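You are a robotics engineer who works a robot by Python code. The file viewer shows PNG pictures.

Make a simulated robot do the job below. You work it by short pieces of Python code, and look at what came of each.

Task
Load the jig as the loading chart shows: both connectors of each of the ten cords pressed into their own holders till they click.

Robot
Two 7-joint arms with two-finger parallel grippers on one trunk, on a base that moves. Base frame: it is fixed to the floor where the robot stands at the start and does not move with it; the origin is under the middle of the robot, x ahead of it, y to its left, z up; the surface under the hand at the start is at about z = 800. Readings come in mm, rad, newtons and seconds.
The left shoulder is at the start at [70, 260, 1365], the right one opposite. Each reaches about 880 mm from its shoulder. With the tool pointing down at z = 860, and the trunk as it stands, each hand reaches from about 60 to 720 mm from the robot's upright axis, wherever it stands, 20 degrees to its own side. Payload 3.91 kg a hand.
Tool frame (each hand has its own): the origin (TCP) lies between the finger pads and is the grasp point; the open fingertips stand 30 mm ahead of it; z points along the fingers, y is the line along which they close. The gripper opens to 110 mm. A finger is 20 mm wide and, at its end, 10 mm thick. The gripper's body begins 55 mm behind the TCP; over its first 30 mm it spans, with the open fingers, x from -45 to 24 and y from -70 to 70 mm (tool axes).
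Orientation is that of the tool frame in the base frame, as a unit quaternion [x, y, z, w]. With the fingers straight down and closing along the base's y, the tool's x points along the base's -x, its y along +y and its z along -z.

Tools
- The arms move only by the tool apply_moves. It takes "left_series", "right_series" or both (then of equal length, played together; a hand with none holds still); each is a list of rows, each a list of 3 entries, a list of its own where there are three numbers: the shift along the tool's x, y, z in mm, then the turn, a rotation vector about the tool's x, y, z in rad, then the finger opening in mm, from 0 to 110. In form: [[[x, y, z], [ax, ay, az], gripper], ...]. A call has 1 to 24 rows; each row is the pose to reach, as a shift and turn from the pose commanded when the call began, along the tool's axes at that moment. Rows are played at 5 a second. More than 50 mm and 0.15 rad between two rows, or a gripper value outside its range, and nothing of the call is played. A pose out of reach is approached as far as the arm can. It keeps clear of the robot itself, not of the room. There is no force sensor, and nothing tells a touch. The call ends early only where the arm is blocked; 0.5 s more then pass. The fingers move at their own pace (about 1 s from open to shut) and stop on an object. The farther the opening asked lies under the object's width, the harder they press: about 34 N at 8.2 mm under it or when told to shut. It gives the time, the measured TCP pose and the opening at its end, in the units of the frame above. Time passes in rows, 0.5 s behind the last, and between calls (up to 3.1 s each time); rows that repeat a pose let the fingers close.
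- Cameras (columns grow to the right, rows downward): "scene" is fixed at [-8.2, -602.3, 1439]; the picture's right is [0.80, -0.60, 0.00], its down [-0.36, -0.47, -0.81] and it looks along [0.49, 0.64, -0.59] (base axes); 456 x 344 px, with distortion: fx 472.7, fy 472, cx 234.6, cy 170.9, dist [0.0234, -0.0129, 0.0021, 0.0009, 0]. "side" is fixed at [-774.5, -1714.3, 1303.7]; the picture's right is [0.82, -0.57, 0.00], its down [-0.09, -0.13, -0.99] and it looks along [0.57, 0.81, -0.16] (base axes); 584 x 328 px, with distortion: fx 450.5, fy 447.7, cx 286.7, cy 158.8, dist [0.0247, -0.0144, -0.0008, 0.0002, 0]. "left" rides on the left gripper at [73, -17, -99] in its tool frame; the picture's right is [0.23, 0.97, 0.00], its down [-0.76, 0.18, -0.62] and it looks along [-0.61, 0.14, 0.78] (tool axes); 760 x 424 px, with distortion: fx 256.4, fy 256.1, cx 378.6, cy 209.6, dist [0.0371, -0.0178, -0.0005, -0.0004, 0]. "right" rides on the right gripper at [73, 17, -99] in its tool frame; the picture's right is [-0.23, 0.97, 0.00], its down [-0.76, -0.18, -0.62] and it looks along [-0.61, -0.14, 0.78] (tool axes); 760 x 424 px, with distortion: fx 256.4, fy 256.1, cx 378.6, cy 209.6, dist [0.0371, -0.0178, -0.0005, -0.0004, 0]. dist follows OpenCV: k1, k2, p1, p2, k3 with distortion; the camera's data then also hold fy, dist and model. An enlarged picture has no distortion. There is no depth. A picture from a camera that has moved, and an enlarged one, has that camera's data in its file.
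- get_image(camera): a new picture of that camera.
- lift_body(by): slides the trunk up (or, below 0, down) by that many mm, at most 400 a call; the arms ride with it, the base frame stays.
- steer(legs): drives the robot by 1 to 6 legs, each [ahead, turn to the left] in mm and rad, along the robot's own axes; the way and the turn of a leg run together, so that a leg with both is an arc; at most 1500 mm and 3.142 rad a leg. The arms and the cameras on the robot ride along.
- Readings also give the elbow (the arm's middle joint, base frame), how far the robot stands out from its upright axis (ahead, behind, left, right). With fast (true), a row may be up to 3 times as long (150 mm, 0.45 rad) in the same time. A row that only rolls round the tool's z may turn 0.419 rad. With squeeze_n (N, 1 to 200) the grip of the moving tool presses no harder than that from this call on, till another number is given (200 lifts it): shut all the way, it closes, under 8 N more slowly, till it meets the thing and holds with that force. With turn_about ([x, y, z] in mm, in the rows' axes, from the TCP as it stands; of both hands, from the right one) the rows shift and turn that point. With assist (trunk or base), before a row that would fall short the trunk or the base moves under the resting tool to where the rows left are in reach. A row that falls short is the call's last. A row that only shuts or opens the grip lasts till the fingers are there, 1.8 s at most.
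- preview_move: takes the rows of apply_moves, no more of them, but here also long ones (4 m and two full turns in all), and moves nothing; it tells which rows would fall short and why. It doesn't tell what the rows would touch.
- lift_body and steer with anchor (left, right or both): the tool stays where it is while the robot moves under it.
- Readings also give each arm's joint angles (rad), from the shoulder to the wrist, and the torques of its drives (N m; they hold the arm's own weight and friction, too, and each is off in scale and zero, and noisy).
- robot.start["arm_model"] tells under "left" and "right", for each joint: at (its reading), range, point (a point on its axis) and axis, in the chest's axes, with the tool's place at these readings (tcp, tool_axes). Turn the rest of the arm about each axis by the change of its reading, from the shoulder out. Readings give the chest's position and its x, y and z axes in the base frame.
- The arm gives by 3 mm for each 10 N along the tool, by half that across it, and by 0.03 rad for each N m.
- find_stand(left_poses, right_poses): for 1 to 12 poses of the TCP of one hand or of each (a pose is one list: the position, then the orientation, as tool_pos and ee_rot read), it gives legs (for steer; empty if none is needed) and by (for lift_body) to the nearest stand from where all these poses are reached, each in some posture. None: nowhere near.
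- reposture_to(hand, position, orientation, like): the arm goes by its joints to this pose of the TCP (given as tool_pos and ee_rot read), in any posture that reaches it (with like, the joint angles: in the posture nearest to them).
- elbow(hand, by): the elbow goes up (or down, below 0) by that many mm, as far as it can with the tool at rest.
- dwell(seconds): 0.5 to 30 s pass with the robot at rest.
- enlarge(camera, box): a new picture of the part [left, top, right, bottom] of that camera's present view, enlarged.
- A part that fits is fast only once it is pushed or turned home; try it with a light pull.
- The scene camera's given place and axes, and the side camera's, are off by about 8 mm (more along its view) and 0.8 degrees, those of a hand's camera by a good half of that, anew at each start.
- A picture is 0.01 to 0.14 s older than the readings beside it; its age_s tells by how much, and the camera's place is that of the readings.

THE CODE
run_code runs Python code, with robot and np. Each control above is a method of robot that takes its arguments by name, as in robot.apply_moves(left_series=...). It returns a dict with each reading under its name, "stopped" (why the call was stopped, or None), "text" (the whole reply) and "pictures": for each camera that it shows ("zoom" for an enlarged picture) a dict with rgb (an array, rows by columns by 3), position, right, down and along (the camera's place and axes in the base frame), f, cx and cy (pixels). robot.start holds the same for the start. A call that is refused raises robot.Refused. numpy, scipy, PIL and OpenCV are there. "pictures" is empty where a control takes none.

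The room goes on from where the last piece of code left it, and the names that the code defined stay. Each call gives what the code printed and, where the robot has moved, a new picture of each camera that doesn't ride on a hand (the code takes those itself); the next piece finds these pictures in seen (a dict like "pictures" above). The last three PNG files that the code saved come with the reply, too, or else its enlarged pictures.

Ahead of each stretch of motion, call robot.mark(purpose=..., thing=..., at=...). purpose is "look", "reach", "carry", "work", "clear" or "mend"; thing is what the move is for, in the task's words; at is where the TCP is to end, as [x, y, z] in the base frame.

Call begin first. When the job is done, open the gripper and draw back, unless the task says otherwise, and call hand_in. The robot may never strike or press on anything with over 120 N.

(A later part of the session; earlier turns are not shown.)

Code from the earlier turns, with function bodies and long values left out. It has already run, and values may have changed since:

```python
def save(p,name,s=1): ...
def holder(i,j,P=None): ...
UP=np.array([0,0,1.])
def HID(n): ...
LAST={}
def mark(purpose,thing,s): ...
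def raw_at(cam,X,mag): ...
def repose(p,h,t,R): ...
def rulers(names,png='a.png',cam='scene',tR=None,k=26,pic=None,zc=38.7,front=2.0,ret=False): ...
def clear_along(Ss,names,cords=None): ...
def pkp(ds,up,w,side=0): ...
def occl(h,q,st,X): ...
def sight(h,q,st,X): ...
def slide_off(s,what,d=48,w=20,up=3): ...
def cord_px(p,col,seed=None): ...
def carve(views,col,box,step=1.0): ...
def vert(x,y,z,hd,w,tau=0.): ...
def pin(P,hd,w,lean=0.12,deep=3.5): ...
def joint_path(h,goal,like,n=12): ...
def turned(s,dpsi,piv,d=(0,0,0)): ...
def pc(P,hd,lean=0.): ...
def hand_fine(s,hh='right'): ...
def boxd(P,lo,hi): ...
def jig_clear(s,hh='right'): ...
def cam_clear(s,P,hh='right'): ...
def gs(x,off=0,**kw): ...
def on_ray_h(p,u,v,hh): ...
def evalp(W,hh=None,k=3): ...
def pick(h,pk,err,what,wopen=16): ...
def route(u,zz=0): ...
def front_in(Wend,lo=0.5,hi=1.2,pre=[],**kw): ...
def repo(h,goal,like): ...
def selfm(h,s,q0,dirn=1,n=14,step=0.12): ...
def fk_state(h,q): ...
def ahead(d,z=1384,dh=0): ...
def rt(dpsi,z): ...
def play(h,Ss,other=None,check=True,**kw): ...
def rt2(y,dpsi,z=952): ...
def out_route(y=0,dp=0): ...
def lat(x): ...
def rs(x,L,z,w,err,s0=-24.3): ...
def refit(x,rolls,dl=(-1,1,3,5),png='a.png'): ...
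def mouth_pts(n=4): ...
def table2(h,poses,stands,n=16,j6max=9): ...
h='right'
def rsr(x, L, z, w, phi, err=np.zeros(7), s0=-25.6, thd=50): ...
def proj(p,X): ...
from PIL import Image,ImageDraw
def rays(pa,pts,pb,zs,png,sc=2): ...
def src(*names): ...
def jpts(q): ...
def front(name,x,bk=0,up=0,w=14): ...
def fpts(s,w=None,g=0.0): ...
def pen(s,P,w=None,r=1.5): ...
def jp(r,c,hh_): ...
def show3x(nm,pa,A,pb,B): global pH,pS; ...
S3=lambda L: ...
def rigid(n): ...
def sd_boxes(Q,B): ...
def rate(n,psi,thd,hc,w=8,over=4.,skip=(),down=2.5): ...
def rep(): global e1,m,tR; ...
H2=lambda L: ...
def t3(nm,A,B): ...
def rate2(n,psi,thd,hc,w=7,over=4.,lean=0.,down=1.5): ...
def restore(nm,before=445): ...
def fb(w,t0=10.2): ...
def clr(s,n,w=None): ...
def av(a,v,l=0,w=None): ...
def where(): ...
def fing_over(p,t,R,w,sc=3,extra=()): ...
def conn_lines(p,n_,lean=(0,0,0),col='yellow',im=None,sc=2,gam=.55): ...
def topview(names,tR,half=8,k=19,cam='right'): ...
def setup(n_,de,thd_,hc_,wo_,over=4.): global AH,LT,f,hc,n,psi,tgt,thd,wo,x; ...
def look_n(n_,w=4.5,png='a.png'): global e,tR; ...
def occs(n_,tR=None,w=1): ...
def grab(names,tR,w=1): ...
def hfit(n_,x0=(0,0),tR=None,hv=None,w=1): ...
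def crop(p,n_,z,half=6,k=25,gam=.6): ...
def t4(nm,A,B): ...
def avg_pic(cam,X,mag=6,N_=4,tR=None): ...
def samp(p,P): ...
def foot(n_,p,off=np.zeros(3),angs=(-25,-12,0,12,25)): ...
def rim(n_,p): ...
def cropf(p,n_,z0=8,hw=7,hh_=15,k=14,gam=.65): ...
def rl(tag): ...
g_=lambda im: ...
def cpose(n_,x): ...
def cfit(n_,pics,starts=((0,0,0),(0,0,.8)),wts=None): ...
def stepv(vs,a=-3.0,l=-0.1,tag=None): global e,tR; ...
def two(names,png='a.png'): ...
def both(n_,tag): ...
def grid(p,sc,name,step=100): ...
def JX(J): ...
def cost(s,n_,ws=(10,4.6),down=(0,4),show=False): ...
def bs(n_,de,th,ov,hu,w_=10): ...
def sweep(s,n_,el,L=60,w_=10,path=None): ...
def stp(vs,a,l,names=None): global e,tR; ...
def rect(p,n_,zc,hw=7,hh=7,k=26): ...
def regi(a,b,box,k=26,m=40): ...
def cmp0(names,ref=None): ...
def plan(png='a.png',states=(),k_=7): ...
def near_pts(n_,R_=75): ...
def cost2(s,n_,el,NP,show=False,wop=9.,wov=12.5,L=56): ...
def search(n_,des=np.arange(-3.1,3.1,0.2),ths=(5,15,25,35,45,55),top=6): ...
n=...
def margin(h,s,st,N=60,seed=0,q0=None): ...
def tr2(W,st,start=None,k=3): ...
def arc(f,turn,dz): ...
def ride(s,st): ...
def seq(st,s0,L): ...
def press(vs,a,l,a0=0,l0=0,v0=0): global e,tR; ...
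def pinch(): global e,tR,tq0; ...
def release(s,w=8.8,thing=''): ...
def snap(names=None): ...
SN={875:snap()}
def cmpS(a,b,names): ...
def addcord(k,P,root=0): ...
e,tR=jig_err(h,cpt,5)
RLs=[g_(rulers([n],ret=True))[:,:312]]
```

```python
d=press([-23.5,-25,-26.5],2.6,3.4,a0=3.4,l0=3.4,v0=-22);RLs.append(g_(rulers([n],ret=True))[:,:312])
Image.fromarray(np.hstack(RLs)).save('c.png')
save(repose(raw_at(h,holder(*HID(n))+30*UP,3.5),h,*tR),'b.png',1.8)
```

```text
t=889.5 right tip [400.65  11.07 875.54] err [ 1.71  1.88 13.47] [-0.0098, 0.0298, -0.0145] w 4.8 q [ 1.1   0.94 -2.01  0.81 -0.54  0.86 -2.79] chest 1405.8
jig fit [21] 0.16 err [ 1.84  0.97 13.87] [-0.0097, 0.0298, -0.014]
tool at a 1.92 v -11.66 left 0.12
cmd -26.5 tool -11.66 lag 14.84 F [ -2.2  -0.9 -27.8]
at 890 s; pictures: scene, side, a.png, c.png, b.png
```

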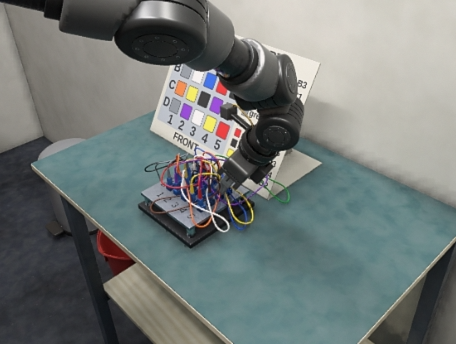

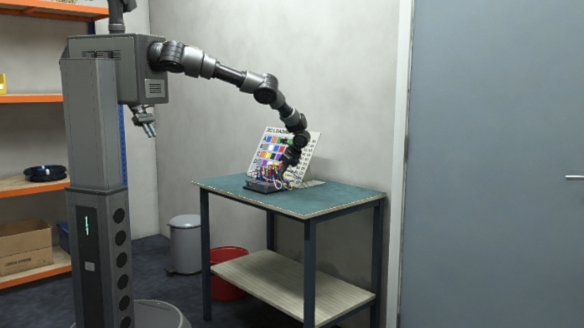

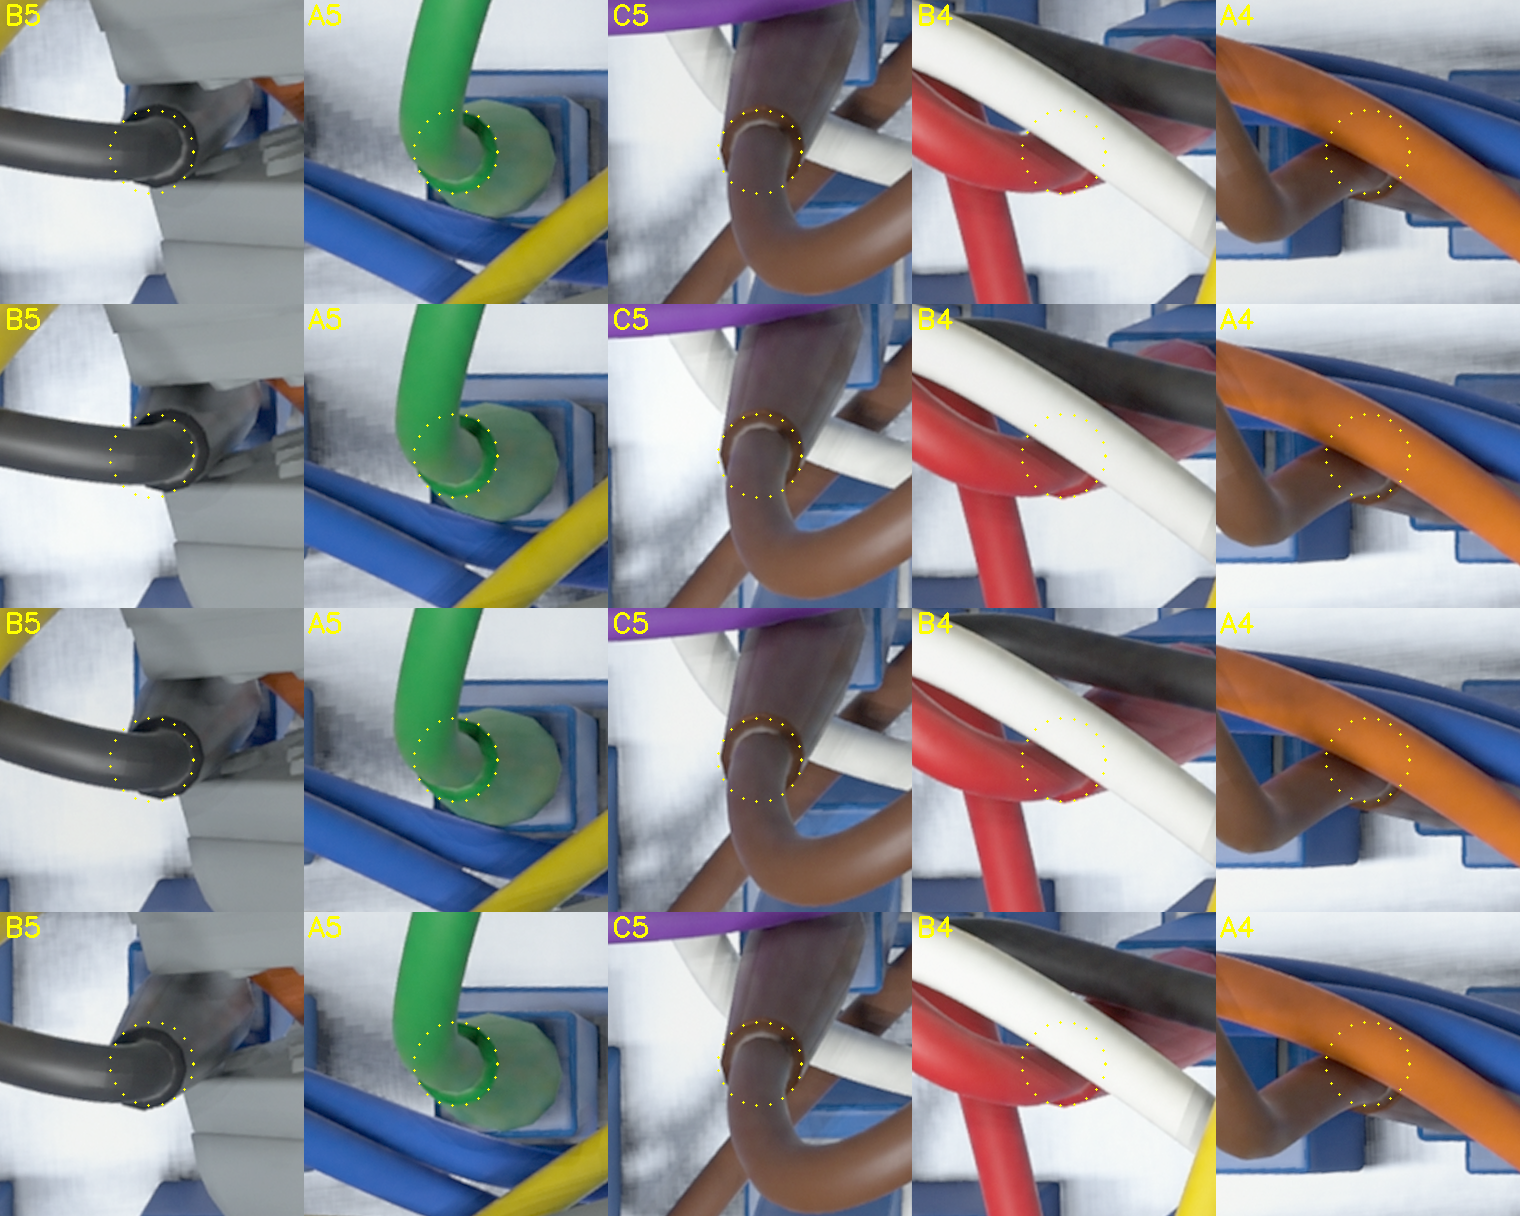

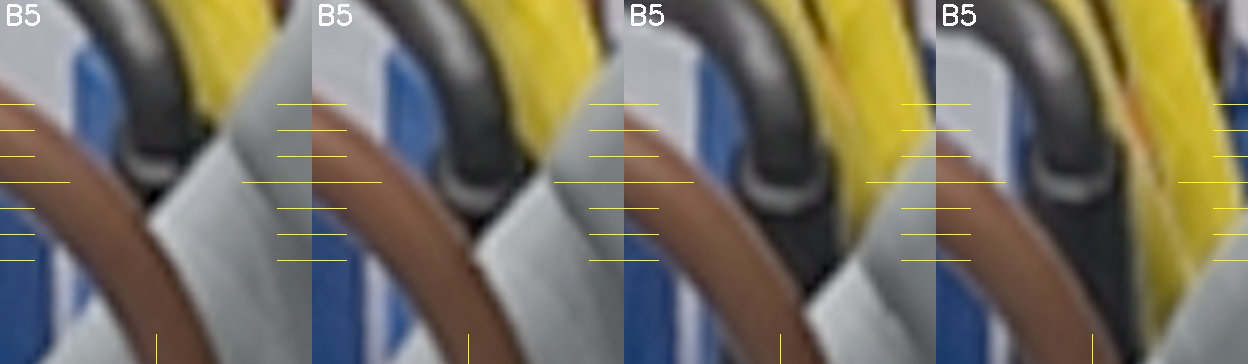

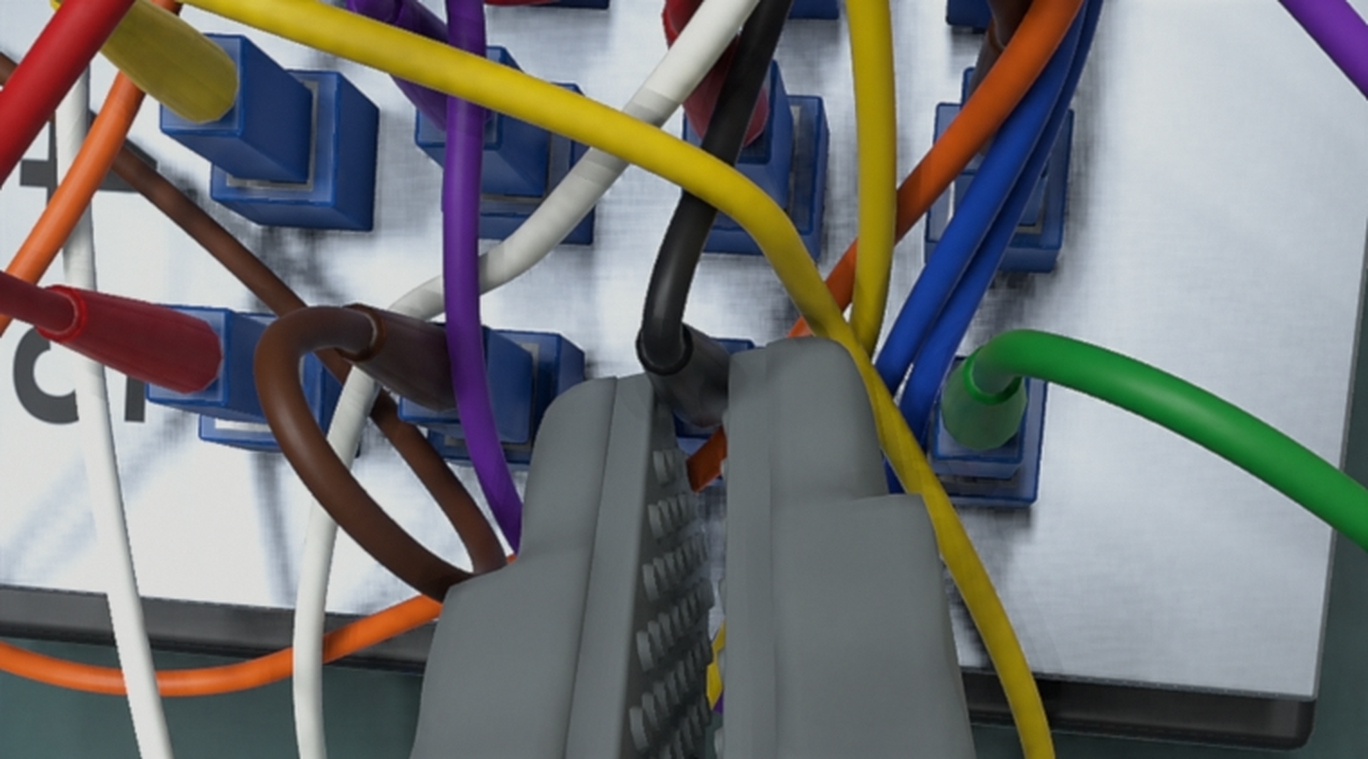

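```python
d=press([-28,-29.5],2.5,3.7,a0=2.6,l0=3.4,v0=-26.5);RLs.append(g_(rulers([n],ret=True))[:,:312])
if d[2]>-14.6 and LAST['right_gripper_width']>4: d=press([-31,-32.5],2.8,4.2,a0=2.5,l0=3.7,v0=-29.5);RLs.append(g_(rulers([n],ret=True))[:,:312])
Image.fromarray(np.hstack(RLs[-5:])).save('c.png')
```

```text
t=890.5 right tip [401.4   11.17 871.48] err [ 2.77  2.   12.4 ] [-0.0077, 0.0268, -0.0099] w 5.3 q [ 1.1   0.93 -2.01  0.8  -0.54  0.87 -2.79] chest 1404.7
jig fit [21] 0.24 err [ 2.23  0.34 13.47] [-0.008, 0.0266, -0.0095]
tool at a 2.55 v -15.06 left 0.32
cmd -29.5 tool -15.06 lag 14.44 F [ -1.1  -1.1 -23.6]
at 890 s; pictures: scene, side, a.png, b.png, c.png
```

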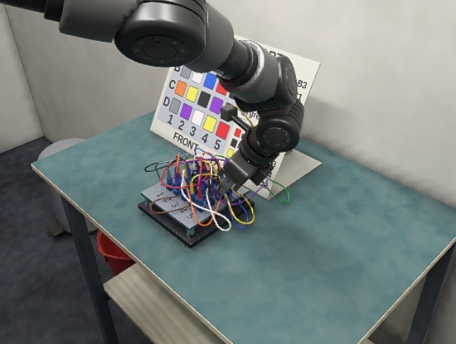

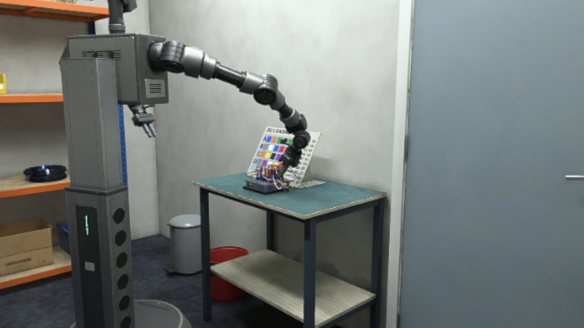

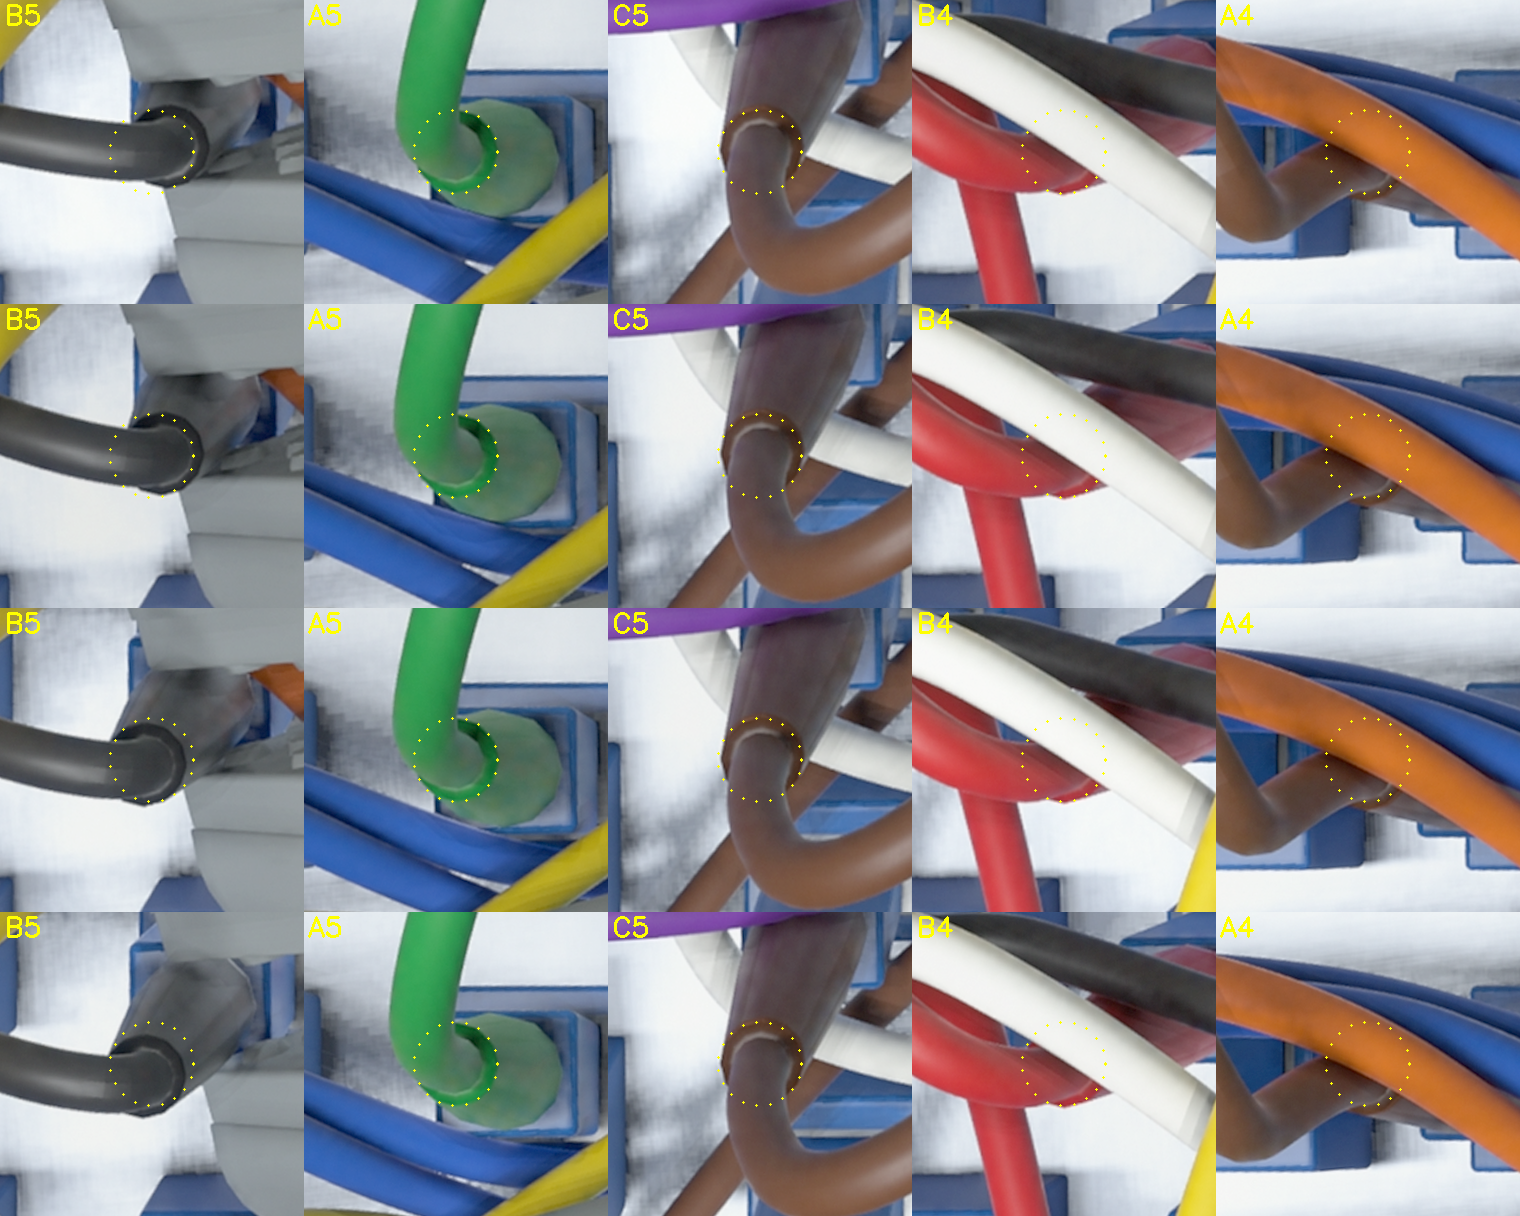

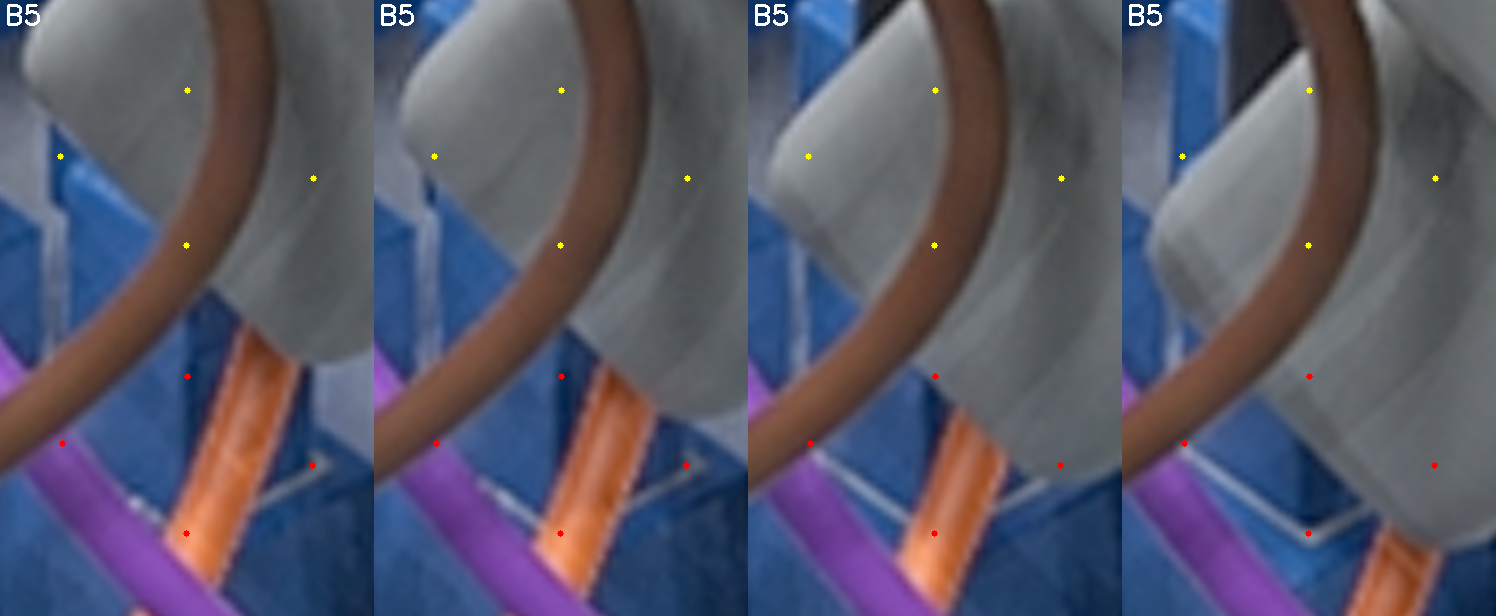

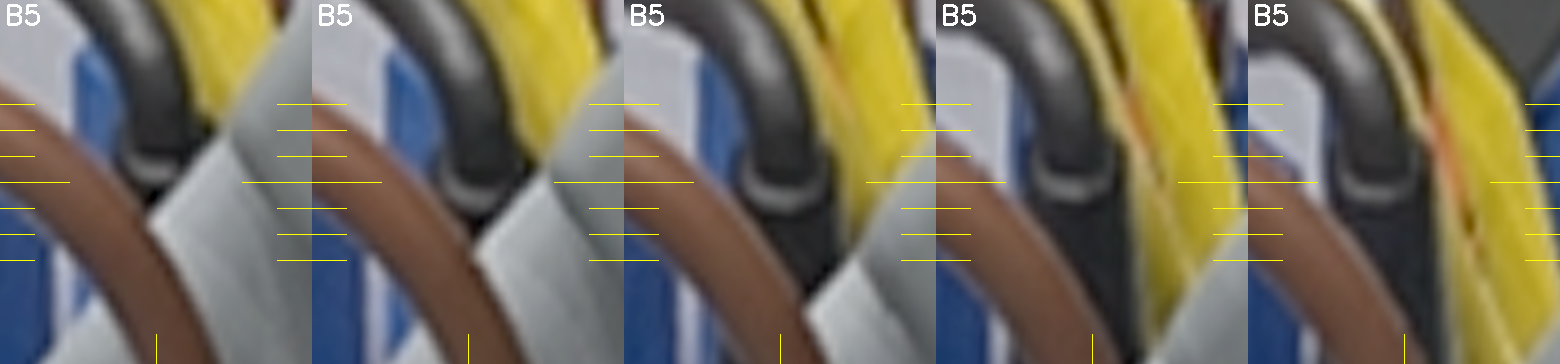

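```python
d=press([-31,-32.5],1.9,3.6,a0=2.3,l0=3.5,v0=-29.5);RLs.append(g_(rulers([n],ret=True))[:,:312])
Image.fromarray(np.hstack(RLs[-5:])).save('c.png')
```

```text
t=891.1 right tip [400.74  11.04 872.01] err [ 2.26  1.28 15.93] [-0.0094, 0.0294, -0.0098] w 5.3 q [ 1.09  0.92 -2.01  0.78 -0.54  0.88 -2.79] chest 1405.6
jig fit [22] 0.12 err [ 2.22 -0.52 15.94] [-0.0094, 0.0293, -0.0093]
tool at a 2.73 v -15.59 left 0.57
cmd -32.5 tool -15.59 lag 16.91 F [ -1.9   0.6 -30.2]
at 891 s; pictures: scene, side, a.png, b.png, c.png
```

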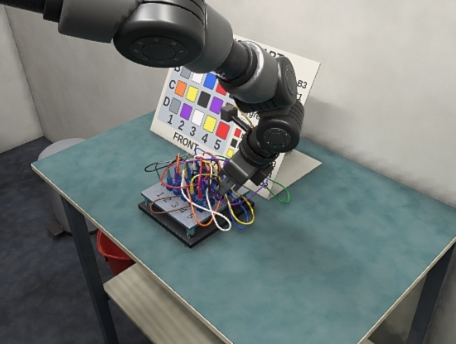

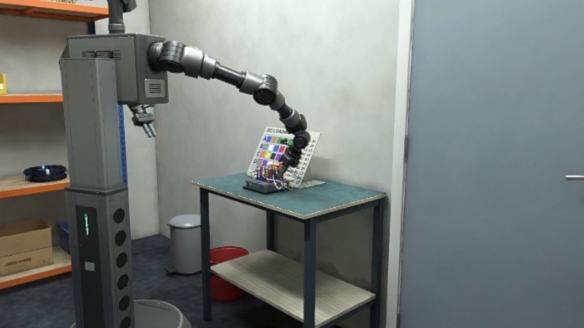

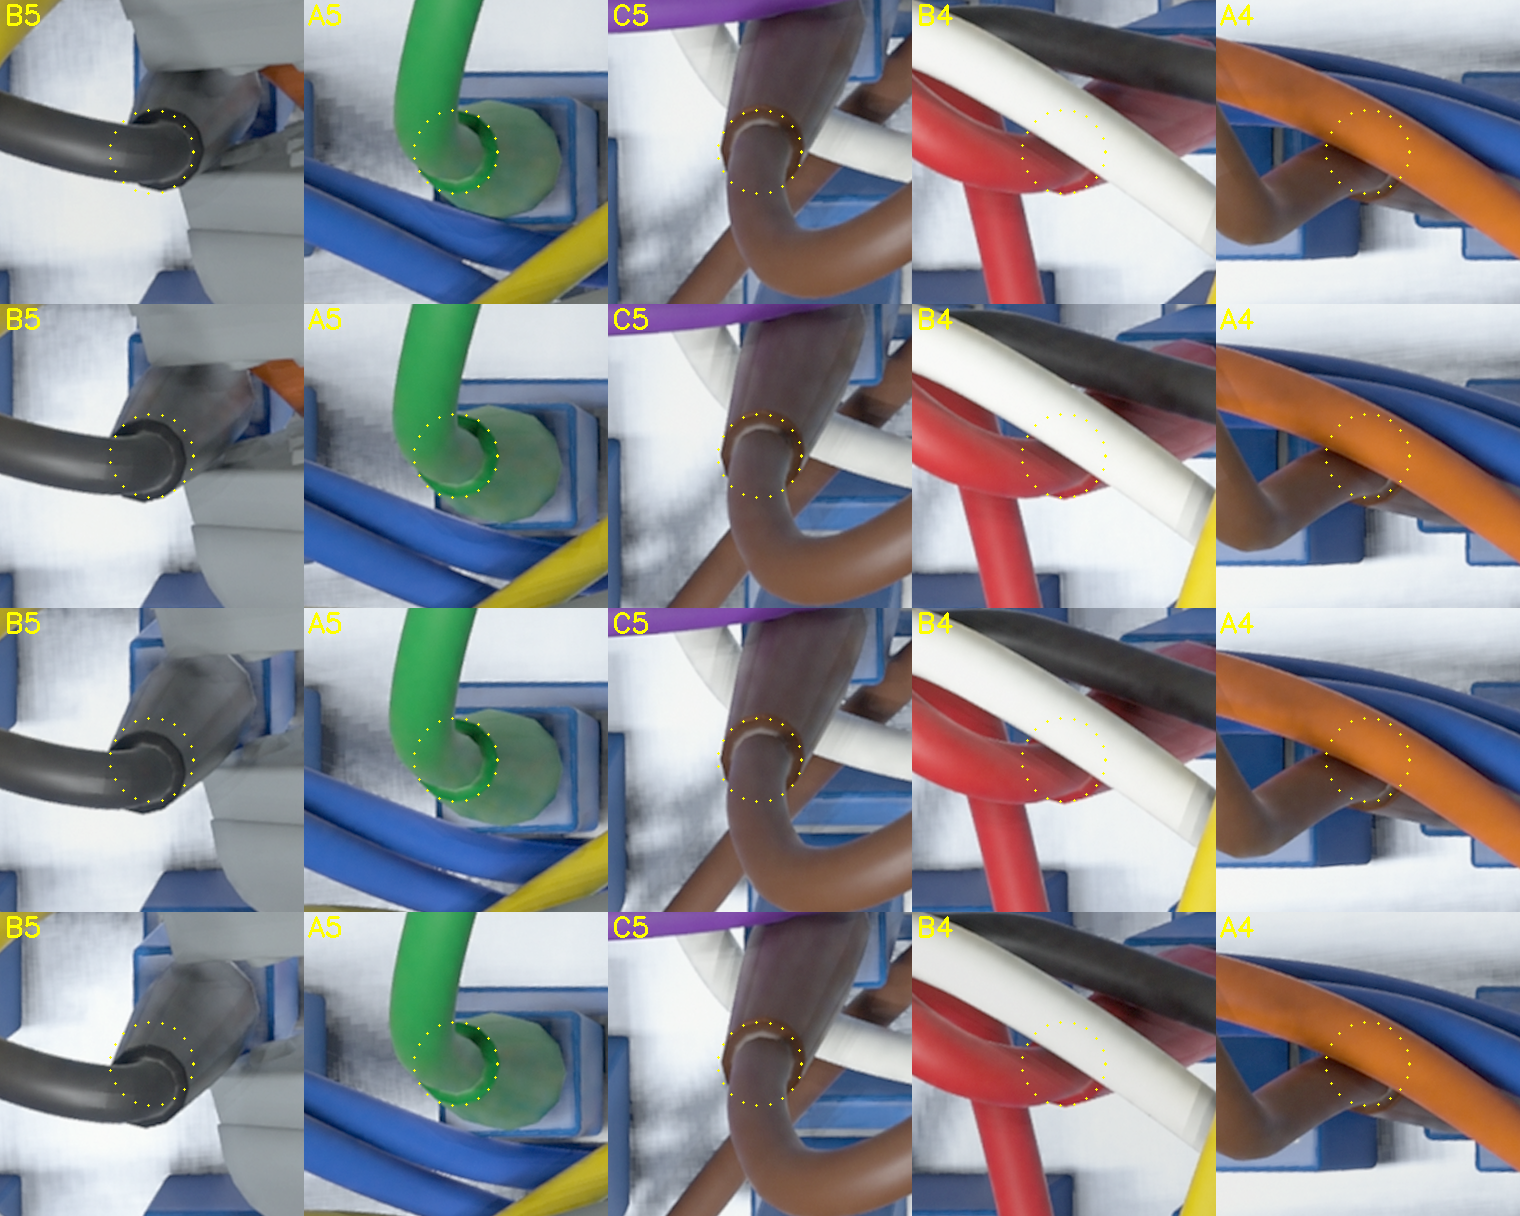

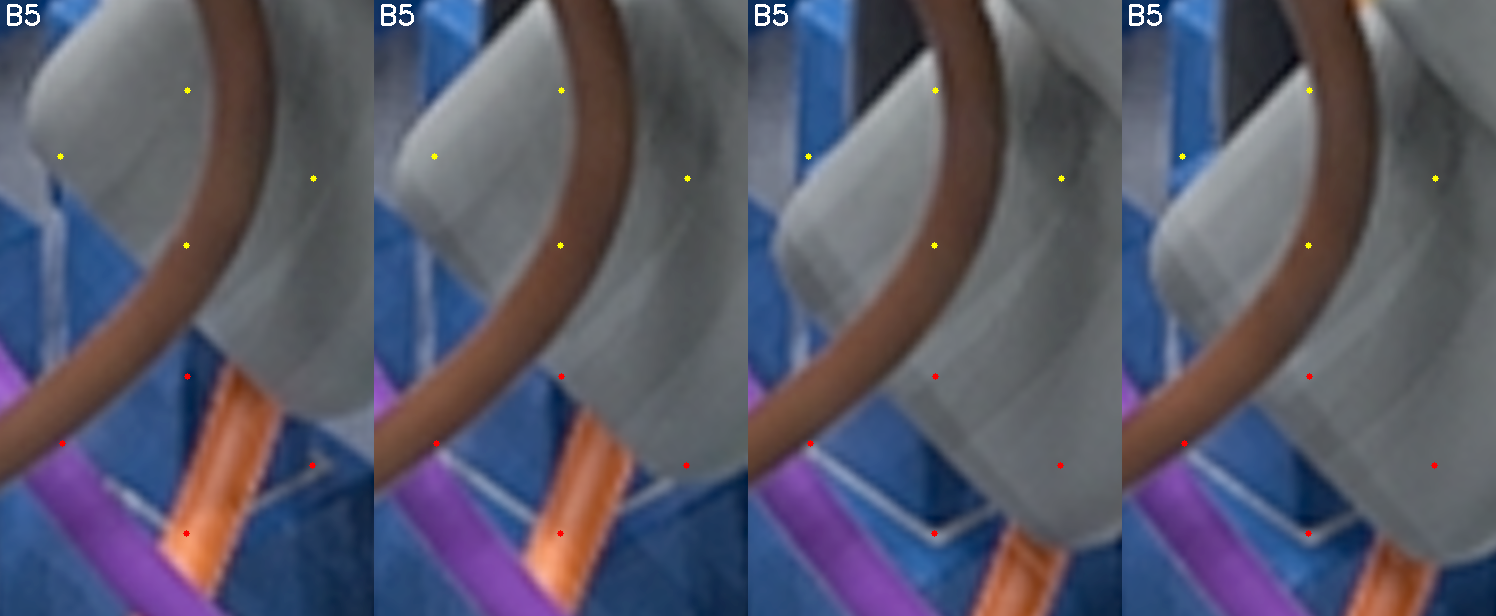

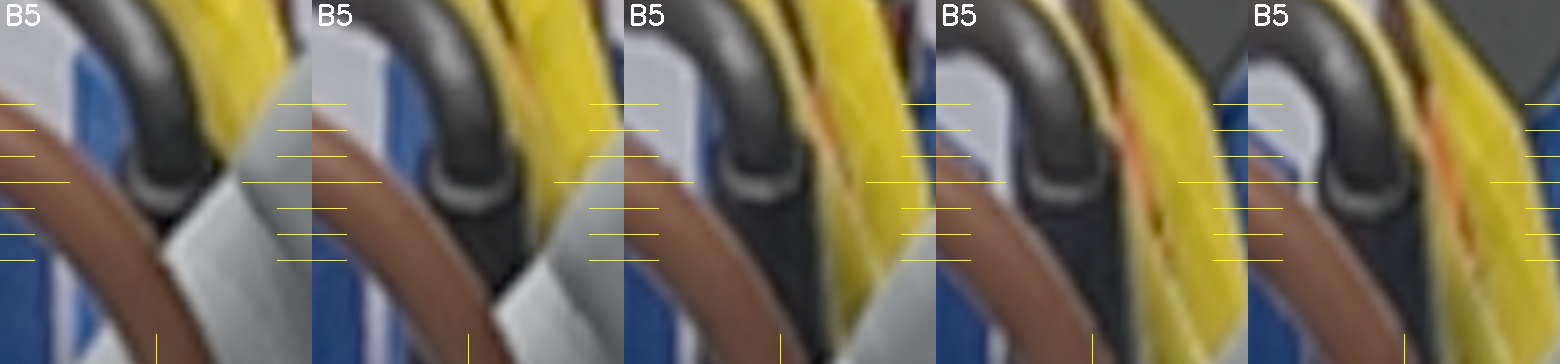

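```python
d=press([-34,-35.3],2.0,3.0,a0=1.9,l0=3.3,v0=-32.5);RLs.append(g_(rulers([n],ret=True))[:,:312])
if d[2]>-17 and 4<LAST['right_gripper_width']<6.5: d=press([-36.7,-38],2.3,3.3,a0=2.0,l0=3.0,v0=-35.3);RLs.append(g_(rulers([n],ret=True))[:,:312])
Image.fromarray(np.hstack(RLs[-5:])).save('c.png')
```

```text
t=891.6 right tip [400.37   9.7  872.13] err [ 1.31 -0.2  18.85] [-0.0103, 0.0346, -0.0123] w 5.3 q [ 1.09  0.92 -2.01  0.77 -0.53  0.89 -2.79] chest 1405.6
jig fit [20] 0.18 err [ 1.54 -0.96 18.49] [-0.0106, 0.0342, -0.0118]
tool at a 2.97 v -15.84 left 0.77
cmd -35.3 tool -15.84 lag 19.46 F [ -2.    1.1 -34.9]
t=892.2 right tip [400.42   8.36 870.84] err [ 1.51 -1.15 20.26] [-0.0086, 0.0369, -0.0136] w 5.6 q [ 1.08  0.91 -2.02  0.75 -0.52  0.91 -2.79] chest 1404.7
jig fit [24] 0.15 err [ 1.95 -1.22 20.64] [-0.0099, 0.0368, -0.0126]
tool at a 3.67 v -16.39 left 0.80
cmd -38.0 tool -16.39 lag 21.61 F [ -0.6   2.4 -40.8]
at 892 s; pictures: scene, side, a.png, b.png, c.png
```

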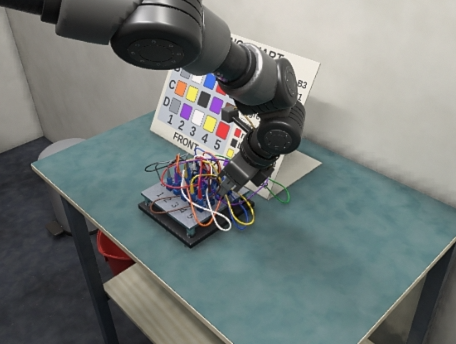

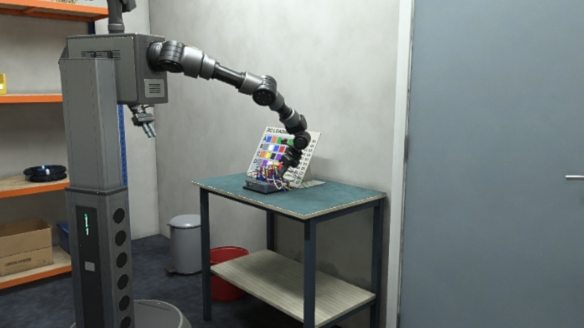

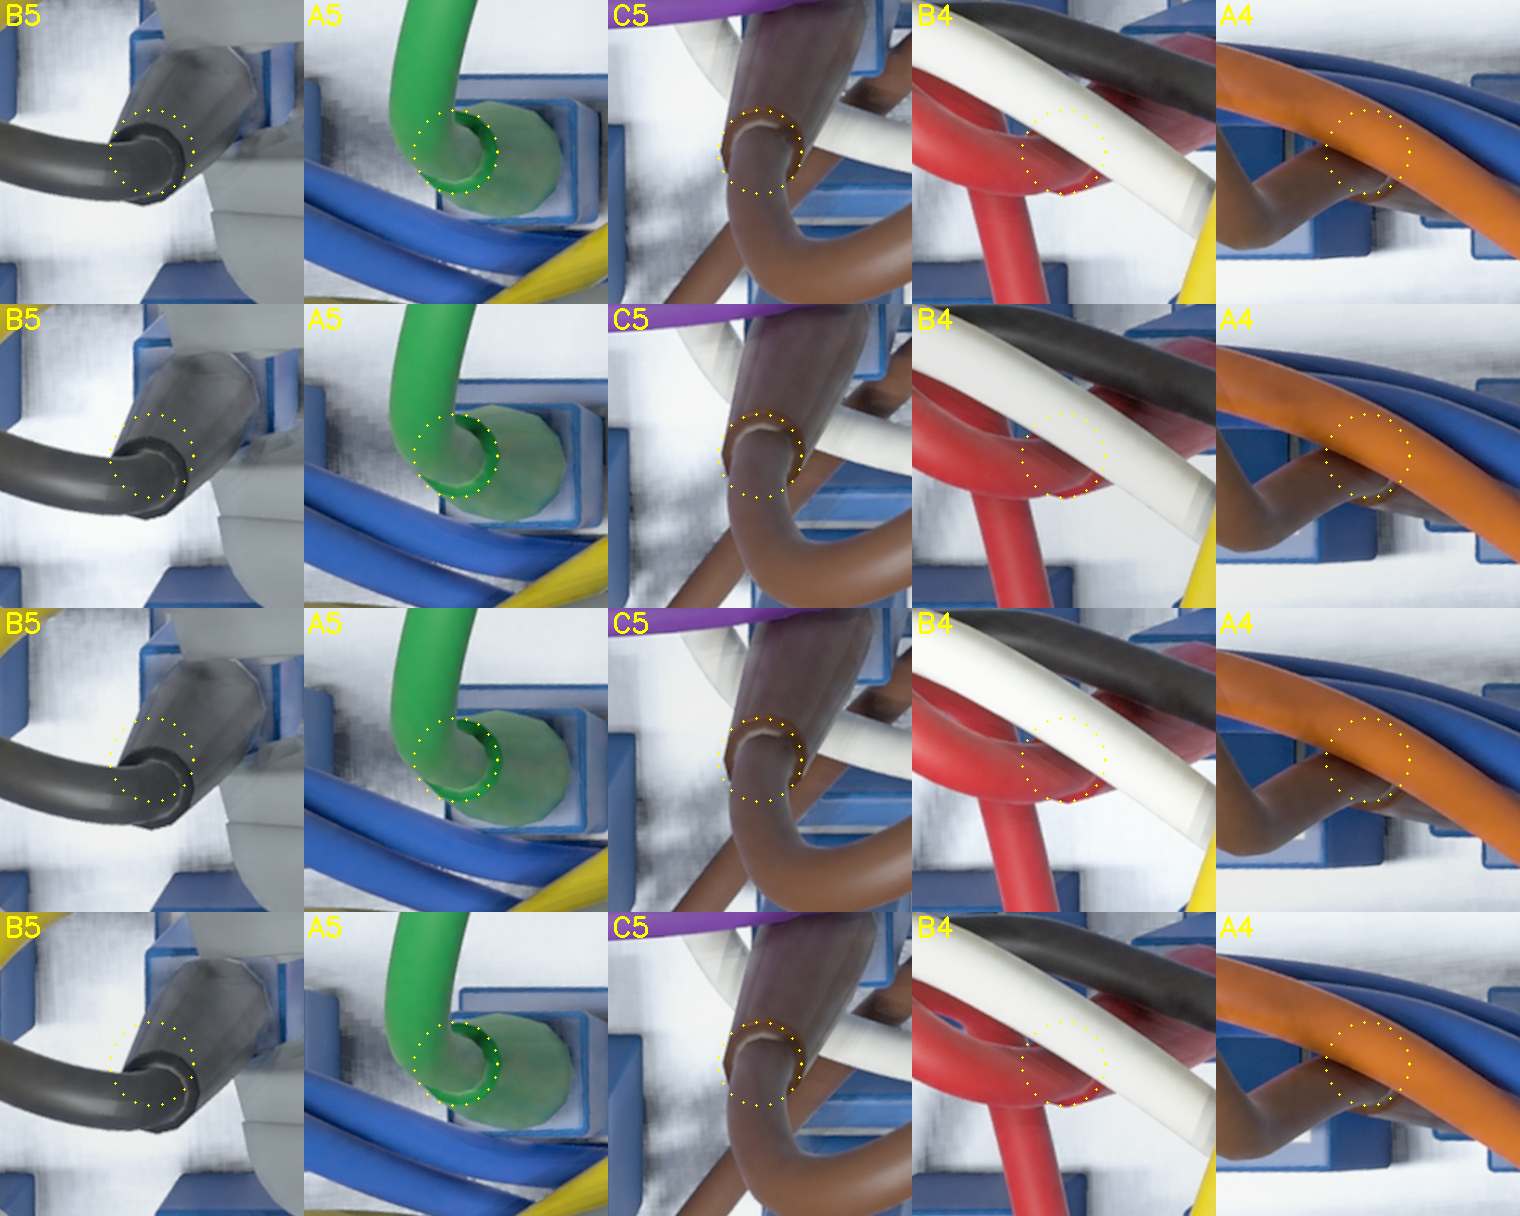

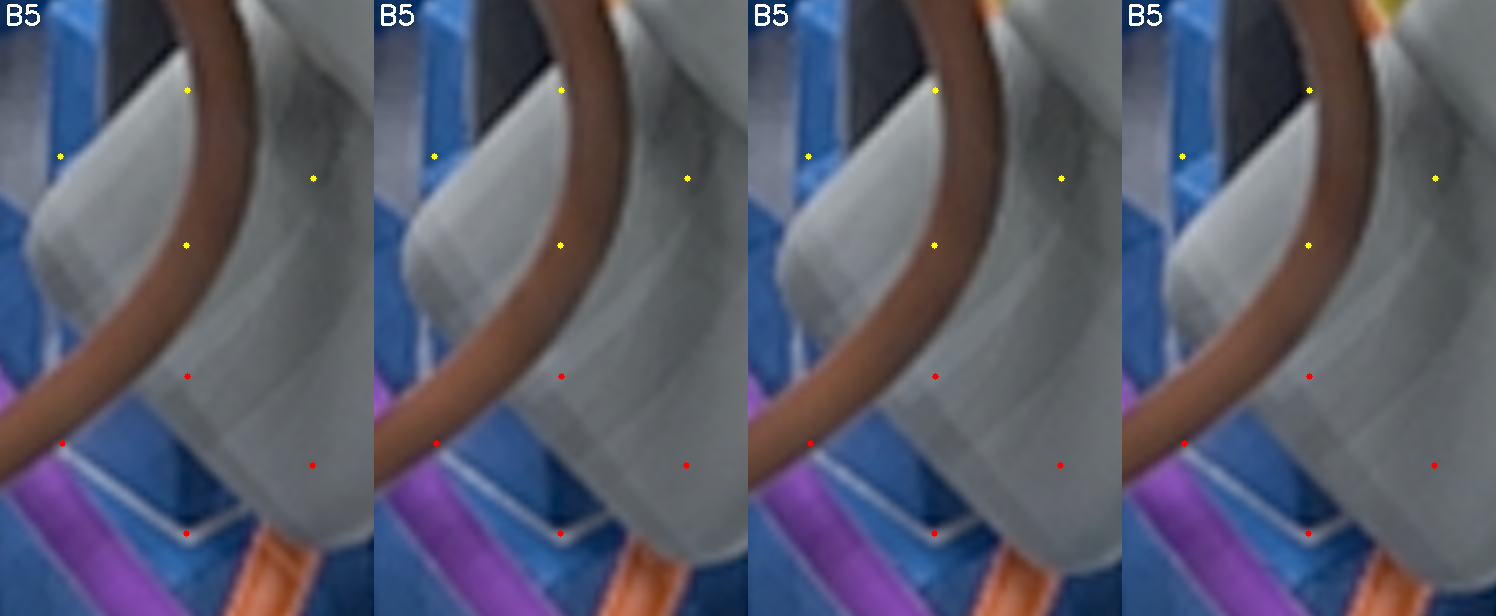

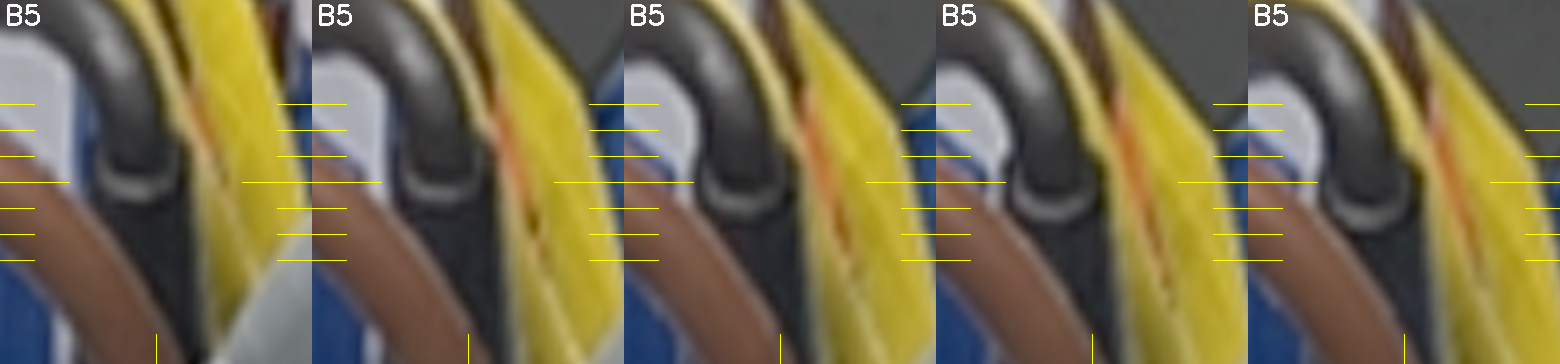

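```python
d=press([-34,-29,-24,-20,-17.5,-16.2],3.5,0.5,a0=2.3,l0=3.0,v0=-38);RLs.append(g_(rulers([n],ret=True))[:,:312])
Image.fromarray(np.hstack(RLs[-5:])).save('c.png')
```

```text
t=893.7 right tip [402.57   6.64 872.98] err [ 0.62 -2.88  0.6 ] [-0.008, 0.0038, 0.0022] w 0.2 q [ 1.12  0.94 -2.03  0.83 -0.56  0.83 -2.79] chest 1404.8
jig fit [22] 0.15 err [ 0.61 -2.88  1.23] [-0.0076, 0.0043, 0.0028]
tool at a 5.86 v -14.00 left -0.11
cmd -16.2 tool -14.00 lag 2.20 F [-1.1  1.3  1.9]
at 894 s; pictures: scene, side, a.png, b.png, c.png
```

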